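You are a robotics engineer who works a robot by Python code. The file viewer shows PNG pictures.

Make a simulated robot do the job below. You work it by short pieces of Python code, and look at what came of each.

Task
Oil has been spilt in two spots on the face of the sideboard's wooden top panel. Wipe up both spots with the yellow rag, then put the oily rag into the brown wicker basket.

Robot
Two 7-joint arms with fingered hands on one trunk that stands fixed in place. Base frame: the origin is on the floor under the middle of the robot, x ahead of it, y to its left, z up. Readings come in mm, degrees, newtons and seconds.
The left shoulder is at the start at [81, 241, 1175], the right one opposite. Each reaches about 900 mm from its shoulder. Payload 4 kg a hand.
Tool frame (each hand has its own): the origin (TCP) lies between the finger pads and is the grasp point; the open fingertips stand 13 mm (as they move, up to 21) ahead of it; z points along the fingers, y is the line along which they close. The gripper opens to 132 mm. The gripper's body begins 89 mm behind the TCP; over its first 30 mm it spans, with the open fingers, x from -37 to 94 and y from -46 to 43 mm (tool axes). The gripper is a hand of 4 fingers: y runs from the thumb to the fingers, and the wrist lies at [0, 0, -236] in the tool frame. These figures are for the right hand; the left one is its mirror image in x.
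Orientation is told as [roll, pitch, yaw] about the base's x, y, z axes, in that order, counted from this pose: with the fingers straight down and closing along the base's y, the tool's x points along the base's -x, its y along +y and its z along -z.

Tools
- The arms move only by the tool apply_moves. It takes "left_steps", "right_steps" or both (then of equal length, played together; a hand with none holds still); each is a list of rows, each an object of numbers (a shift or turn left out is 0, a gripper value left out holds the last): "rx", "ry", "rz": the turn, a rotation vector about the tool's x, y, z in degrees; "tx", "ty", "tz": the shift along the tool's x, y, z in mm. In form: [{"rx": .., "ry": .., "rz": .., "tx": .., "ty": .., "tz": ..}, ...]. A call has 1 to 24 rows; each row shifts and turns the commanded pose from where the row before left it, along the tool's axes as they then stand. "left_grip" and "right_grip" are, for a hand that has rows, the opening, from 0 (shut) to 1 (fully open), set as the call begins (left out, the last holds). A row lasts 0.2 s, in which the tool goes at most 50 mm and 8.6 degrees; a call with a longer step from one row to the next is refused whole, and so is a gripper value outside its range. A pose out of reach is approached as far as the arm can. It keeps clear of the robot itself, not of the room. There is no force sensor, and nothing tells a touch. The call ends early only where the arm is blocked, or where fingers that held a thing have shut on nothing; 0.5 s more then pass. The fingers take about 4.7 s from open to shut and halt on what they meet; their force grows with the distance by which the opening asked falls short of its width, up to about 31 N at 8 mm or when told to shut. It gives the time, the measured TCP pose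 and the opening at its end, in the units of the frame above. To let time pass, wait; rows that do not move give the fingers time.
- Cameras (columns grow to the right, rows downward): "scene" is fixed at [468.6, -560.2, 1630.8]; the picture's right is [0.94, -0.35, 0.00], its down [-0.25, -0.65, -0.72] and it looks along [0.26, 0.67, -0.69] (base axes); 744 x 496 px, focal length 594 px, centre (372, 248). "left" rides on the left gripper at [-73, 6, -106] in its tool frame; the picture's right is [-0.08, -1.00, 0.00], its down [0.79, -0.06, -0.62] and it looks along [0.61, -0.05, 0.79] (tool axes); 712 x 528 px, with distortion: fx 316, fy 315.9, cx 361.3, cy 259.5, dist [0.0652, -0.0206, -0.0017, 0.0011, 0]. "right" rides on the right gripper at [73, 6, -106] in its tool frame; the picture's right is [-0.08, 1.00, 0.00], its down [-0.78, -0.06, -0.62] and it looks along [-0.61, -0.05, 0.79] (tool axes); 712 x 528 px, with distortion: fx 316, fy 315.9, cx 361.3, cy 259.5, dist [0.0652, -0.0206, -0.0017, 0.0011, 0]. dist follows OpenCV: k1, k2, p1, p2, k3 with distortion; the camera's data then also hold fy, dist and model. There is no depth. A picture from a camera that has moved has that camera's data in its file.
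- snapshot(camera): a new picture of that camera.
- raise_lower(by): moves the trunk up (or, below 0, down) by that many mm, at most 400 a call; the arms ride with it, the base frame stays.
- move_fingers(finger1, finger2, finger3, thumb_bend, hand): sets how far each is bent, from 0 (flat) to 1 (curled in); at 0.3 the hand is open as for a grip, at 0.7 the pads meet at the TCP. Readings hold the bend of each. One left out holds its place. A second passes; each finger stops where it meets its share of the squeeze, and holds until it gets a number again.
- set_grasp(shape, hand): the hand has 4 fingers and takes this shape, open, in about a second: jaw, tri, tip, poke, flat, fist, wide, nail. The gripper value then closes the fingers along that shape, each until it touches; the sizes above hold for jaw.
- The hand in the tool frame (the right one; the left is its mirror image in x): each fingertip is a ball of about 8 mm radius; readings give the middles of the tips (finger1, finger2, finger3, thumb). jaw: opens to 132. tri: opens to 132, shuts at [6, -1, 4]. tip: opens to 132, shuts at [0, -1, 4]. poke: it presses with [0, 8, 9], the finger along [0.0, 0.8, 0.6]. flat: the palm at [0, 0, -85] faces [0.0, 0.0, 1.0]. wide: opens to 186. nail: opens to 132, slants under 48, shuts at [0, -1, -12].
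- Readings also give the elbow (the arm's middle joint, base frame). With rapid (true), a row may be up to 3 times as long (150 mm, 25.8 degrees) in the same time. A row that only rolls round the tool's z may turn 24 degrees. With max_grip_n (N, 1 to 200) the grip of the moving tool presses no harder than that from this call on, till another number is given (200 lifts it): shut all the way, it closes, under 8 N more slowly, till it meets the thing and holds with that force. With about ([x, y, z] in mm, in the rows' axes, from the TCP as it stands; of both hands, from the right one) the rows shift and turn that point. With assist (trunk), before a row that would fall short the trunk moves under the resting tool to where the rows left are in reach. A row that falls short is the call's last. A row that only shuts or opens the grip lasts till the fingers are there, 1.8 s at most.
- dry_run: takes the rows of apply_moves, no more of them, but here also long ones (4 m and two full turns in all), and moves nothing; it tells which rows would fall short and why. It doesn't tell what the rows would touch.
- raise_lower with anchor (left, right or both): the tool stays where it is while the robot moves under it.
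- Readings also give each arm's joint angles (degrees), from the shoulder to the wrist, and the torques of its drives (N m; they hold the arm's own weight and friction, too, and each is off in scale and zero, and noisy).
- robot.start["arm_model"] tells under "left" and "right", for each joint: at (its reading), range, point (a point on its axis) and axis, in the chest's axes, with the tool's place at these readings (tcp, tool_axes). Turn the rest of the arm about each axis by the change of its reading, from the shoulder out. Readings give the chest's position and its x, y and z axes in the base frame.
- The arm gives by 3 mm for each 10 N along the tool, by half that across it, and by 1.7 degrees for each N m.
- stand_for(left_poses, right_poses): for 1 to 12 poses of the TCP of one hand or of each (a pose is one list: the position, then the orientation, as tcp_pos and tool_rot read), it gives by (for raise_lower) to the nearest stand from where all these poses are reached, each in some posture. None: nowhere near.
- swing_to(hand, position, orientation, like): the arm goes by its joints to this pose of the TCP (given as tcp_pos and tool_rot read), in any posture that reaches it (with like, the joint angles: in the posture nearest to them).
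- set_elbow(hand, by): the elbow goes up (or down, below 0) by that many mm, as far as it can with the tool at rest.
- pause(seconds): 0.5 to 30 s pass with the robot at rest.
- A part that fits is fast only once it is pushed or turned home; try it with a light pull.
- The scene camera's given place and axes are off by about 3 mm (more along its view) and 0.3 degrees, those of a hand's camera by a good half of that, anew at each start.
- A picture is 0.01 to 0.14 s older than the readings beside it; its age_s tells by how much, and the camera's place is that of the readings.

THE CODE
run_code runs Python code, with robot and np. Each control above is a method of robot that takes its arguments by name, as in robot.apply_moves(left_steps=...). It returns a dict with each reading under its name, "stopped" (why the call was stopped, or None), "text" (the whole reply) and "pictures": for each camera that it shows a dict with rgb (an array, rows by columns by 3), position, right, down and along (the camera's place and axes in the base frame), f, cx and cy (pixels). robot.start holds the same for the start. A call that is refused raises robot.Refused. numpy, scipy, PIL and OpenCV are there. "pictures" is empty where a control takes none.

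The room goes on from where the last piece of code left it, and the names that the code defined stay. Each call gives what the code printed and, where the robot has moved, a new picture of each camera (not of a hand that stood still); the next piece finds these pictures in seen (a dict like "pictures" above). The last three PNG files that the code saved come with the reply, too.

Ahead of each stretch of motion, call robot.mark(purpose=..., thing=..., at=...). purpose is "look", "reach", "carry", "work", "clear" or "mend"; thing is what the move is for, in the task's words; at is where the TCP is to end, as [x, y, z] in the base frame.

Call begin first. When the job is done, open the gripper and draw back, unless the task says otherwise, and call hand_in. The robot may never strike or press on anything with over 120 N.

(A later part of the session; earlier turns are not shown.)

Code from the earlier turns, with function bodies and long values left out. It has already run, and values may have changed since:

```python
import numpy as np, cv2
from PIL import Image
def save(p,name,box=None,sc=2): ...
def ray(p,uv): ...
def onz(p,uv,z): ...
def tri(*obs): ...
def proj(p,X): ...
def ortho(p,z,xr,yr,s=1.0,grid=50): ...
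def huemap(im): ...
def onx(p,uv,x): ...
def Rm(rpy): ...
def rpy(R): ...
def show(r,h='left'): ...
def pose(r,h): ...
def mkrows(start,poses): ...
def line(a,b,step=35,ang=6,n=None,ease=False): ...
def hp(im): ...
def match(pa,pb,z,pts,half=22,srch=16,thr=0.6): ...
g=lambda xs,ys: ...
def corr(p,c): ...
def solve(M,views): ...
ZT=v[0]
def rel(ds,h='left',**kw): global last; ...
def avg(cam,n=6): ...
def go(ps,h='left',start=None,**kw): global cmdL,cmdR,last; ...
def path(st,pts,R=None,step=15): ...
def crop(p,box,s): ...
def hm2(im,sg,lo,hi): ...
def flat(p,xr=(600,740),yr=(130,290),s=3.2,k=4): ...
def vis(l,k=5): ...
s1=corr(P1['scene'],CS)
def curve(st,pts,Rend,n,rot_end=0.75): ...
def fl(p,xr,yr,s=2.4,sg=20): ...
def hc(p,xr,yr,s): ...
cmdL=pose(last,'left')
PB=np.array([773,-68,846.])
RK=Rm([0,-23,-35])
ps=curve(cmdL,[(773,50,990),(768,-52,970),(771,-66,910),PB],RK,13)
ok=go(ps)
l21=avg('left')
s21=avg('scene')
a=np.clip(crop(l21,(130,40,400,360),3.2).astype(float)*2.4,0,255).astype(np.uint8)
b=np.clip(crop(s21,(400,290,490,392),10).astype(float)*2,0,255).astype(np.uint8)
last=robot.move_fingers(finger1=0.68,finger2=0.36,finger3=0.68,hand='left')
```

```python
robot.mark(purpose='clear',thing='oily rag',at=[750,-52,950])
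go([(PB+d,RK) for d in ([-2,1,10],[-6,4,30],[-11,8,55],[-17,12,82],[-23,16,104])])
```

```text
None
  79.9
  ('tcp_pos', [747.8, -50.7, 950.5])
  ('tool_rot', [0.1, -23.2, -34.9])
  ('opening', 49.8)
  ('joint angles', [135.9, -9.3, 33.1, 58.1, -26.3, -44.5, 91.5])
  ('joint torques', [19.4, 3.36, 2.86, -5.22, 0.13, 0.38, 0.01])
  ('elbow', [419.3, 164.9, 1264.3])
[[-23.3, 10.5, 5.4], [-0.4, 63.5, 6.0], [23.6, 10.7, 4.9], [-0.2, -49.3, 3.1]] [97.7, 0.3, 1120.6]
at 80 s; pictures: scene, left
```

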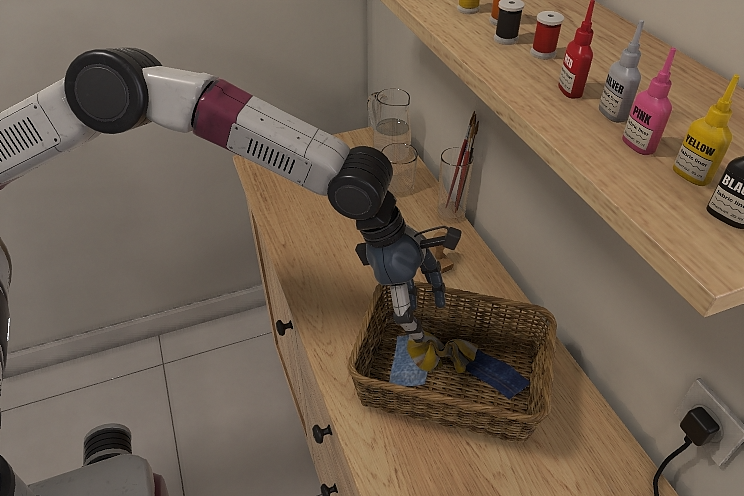

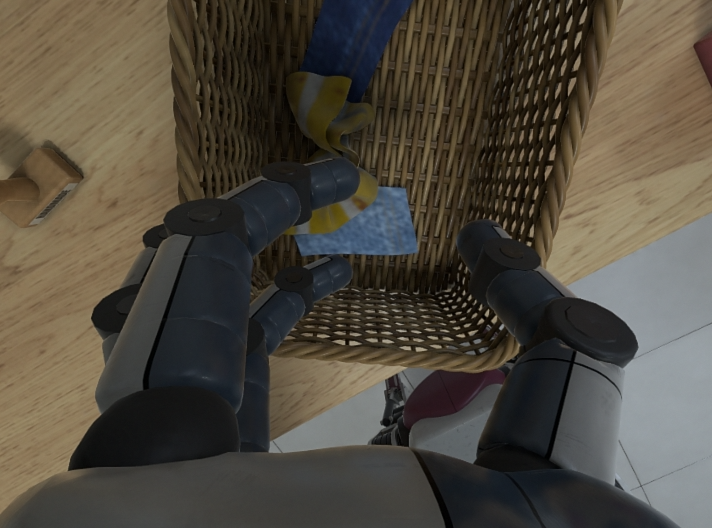

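```python
T=[600,130,1050]
robot.mark(purpose='clear',thing='oily rag',at=T)
go(line(cmdL,(T,Rm([0,-23,-20])),n=8,ease=True),left_grip=1.0)
s22=avg('scene')
a=ortho(s1,ZT,(560,1020),(-350,700),1.4);b=ortho(s22,ZT,(560,1020),(-350,700),1.4)
Image.fromarray(np.vstack([a,b])).save('a.png')
```

```text
None
  82.0
  ('tcp_pos', [597.8, 127.9, 1050.5])
  ('tool_rot', [0.2, -23.4, -19.8])
  ('opening', 131.8)
  ('joint angles', [169.7, 18.8, 31.4, 109.7, -46.1, -39.6, 119.9])
  ('joint torques', [12.63, -1.41, 3.67, -4.63, -0.06, 0.31, 0.04])
  ('elbow', [283.6, 337.2, 1402.3])
[[-22.5, 73.9, 5.7], [-0.2, 74.8, 5.2], [23.1, 73.8, 4.1], [0.1, -76.3, 4.6]] [97.7, 0.1, 1120.4]
at 82 s; pictures: scene, left, a.png
```

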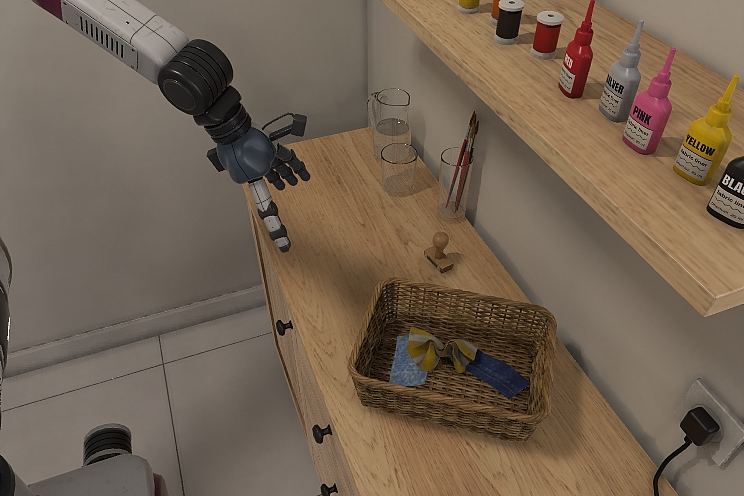

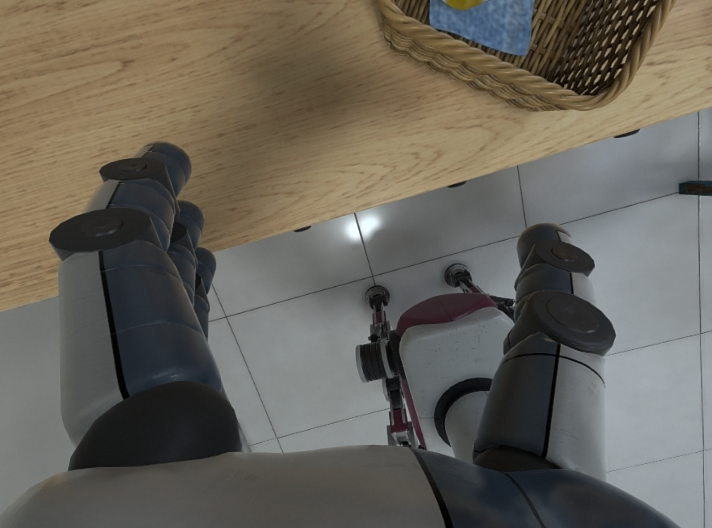

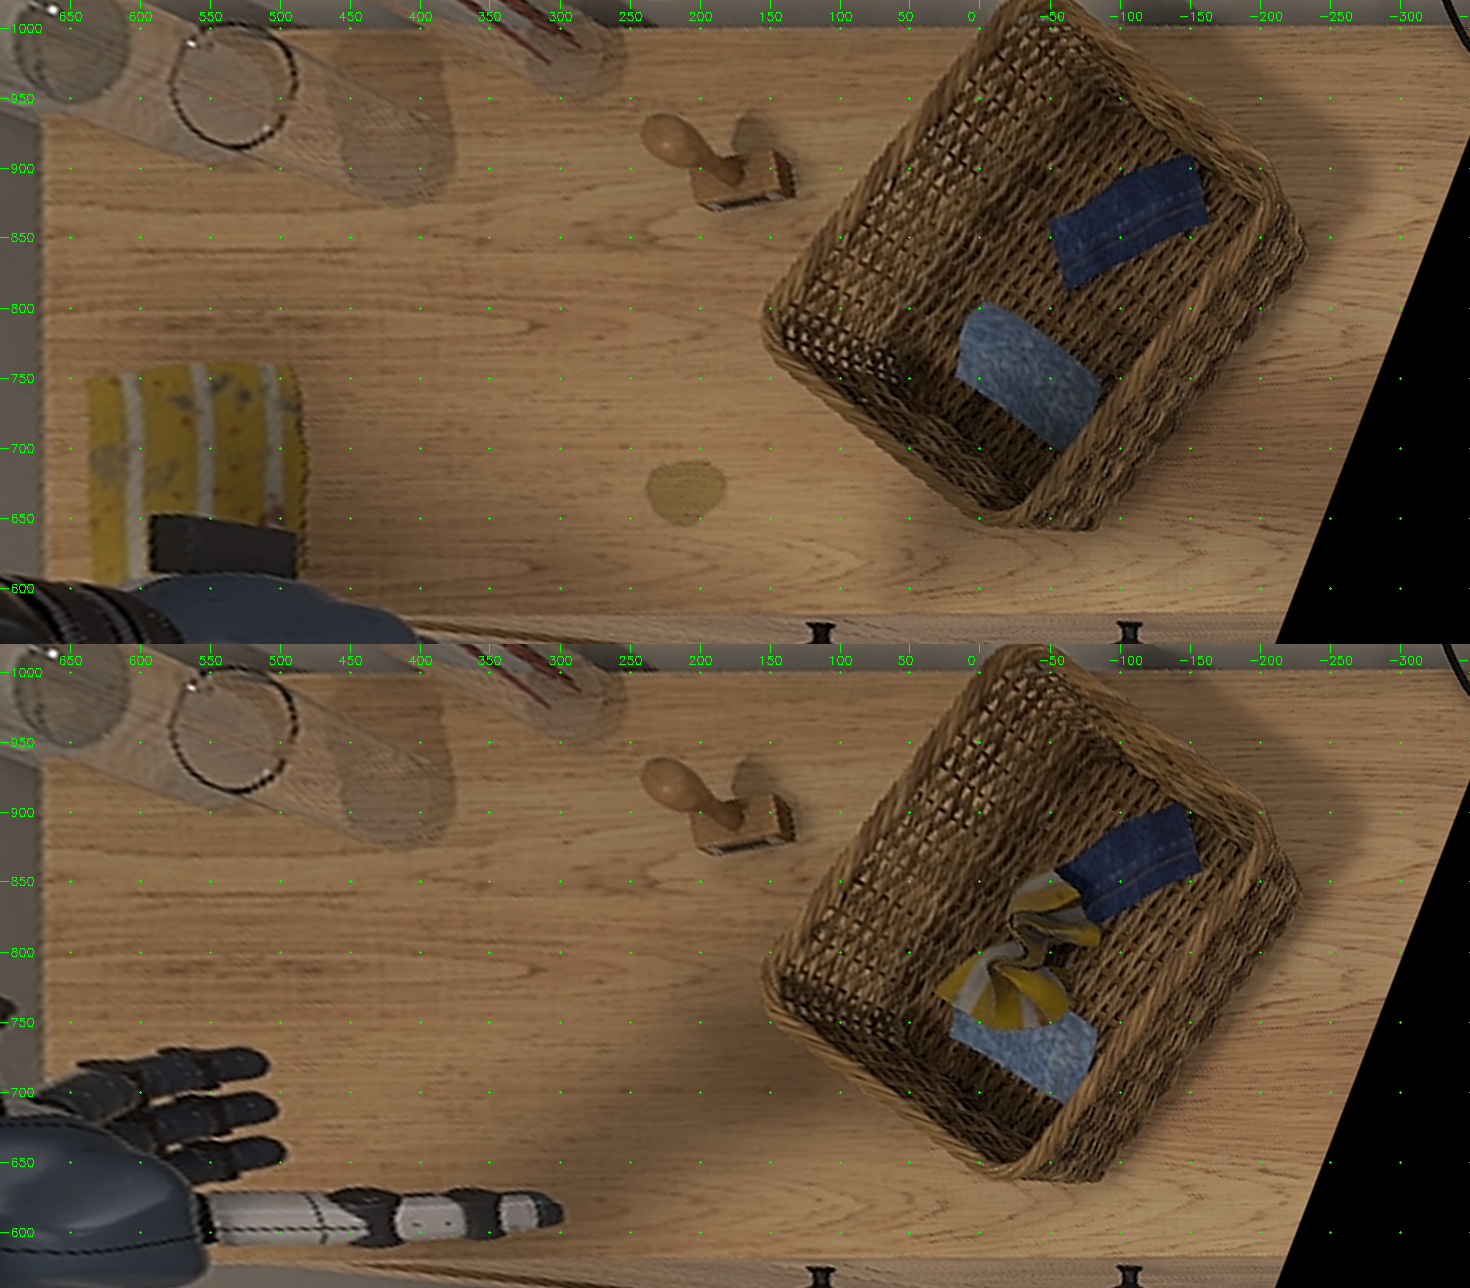

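Request:
hand_in()

```text
Handed in.
```

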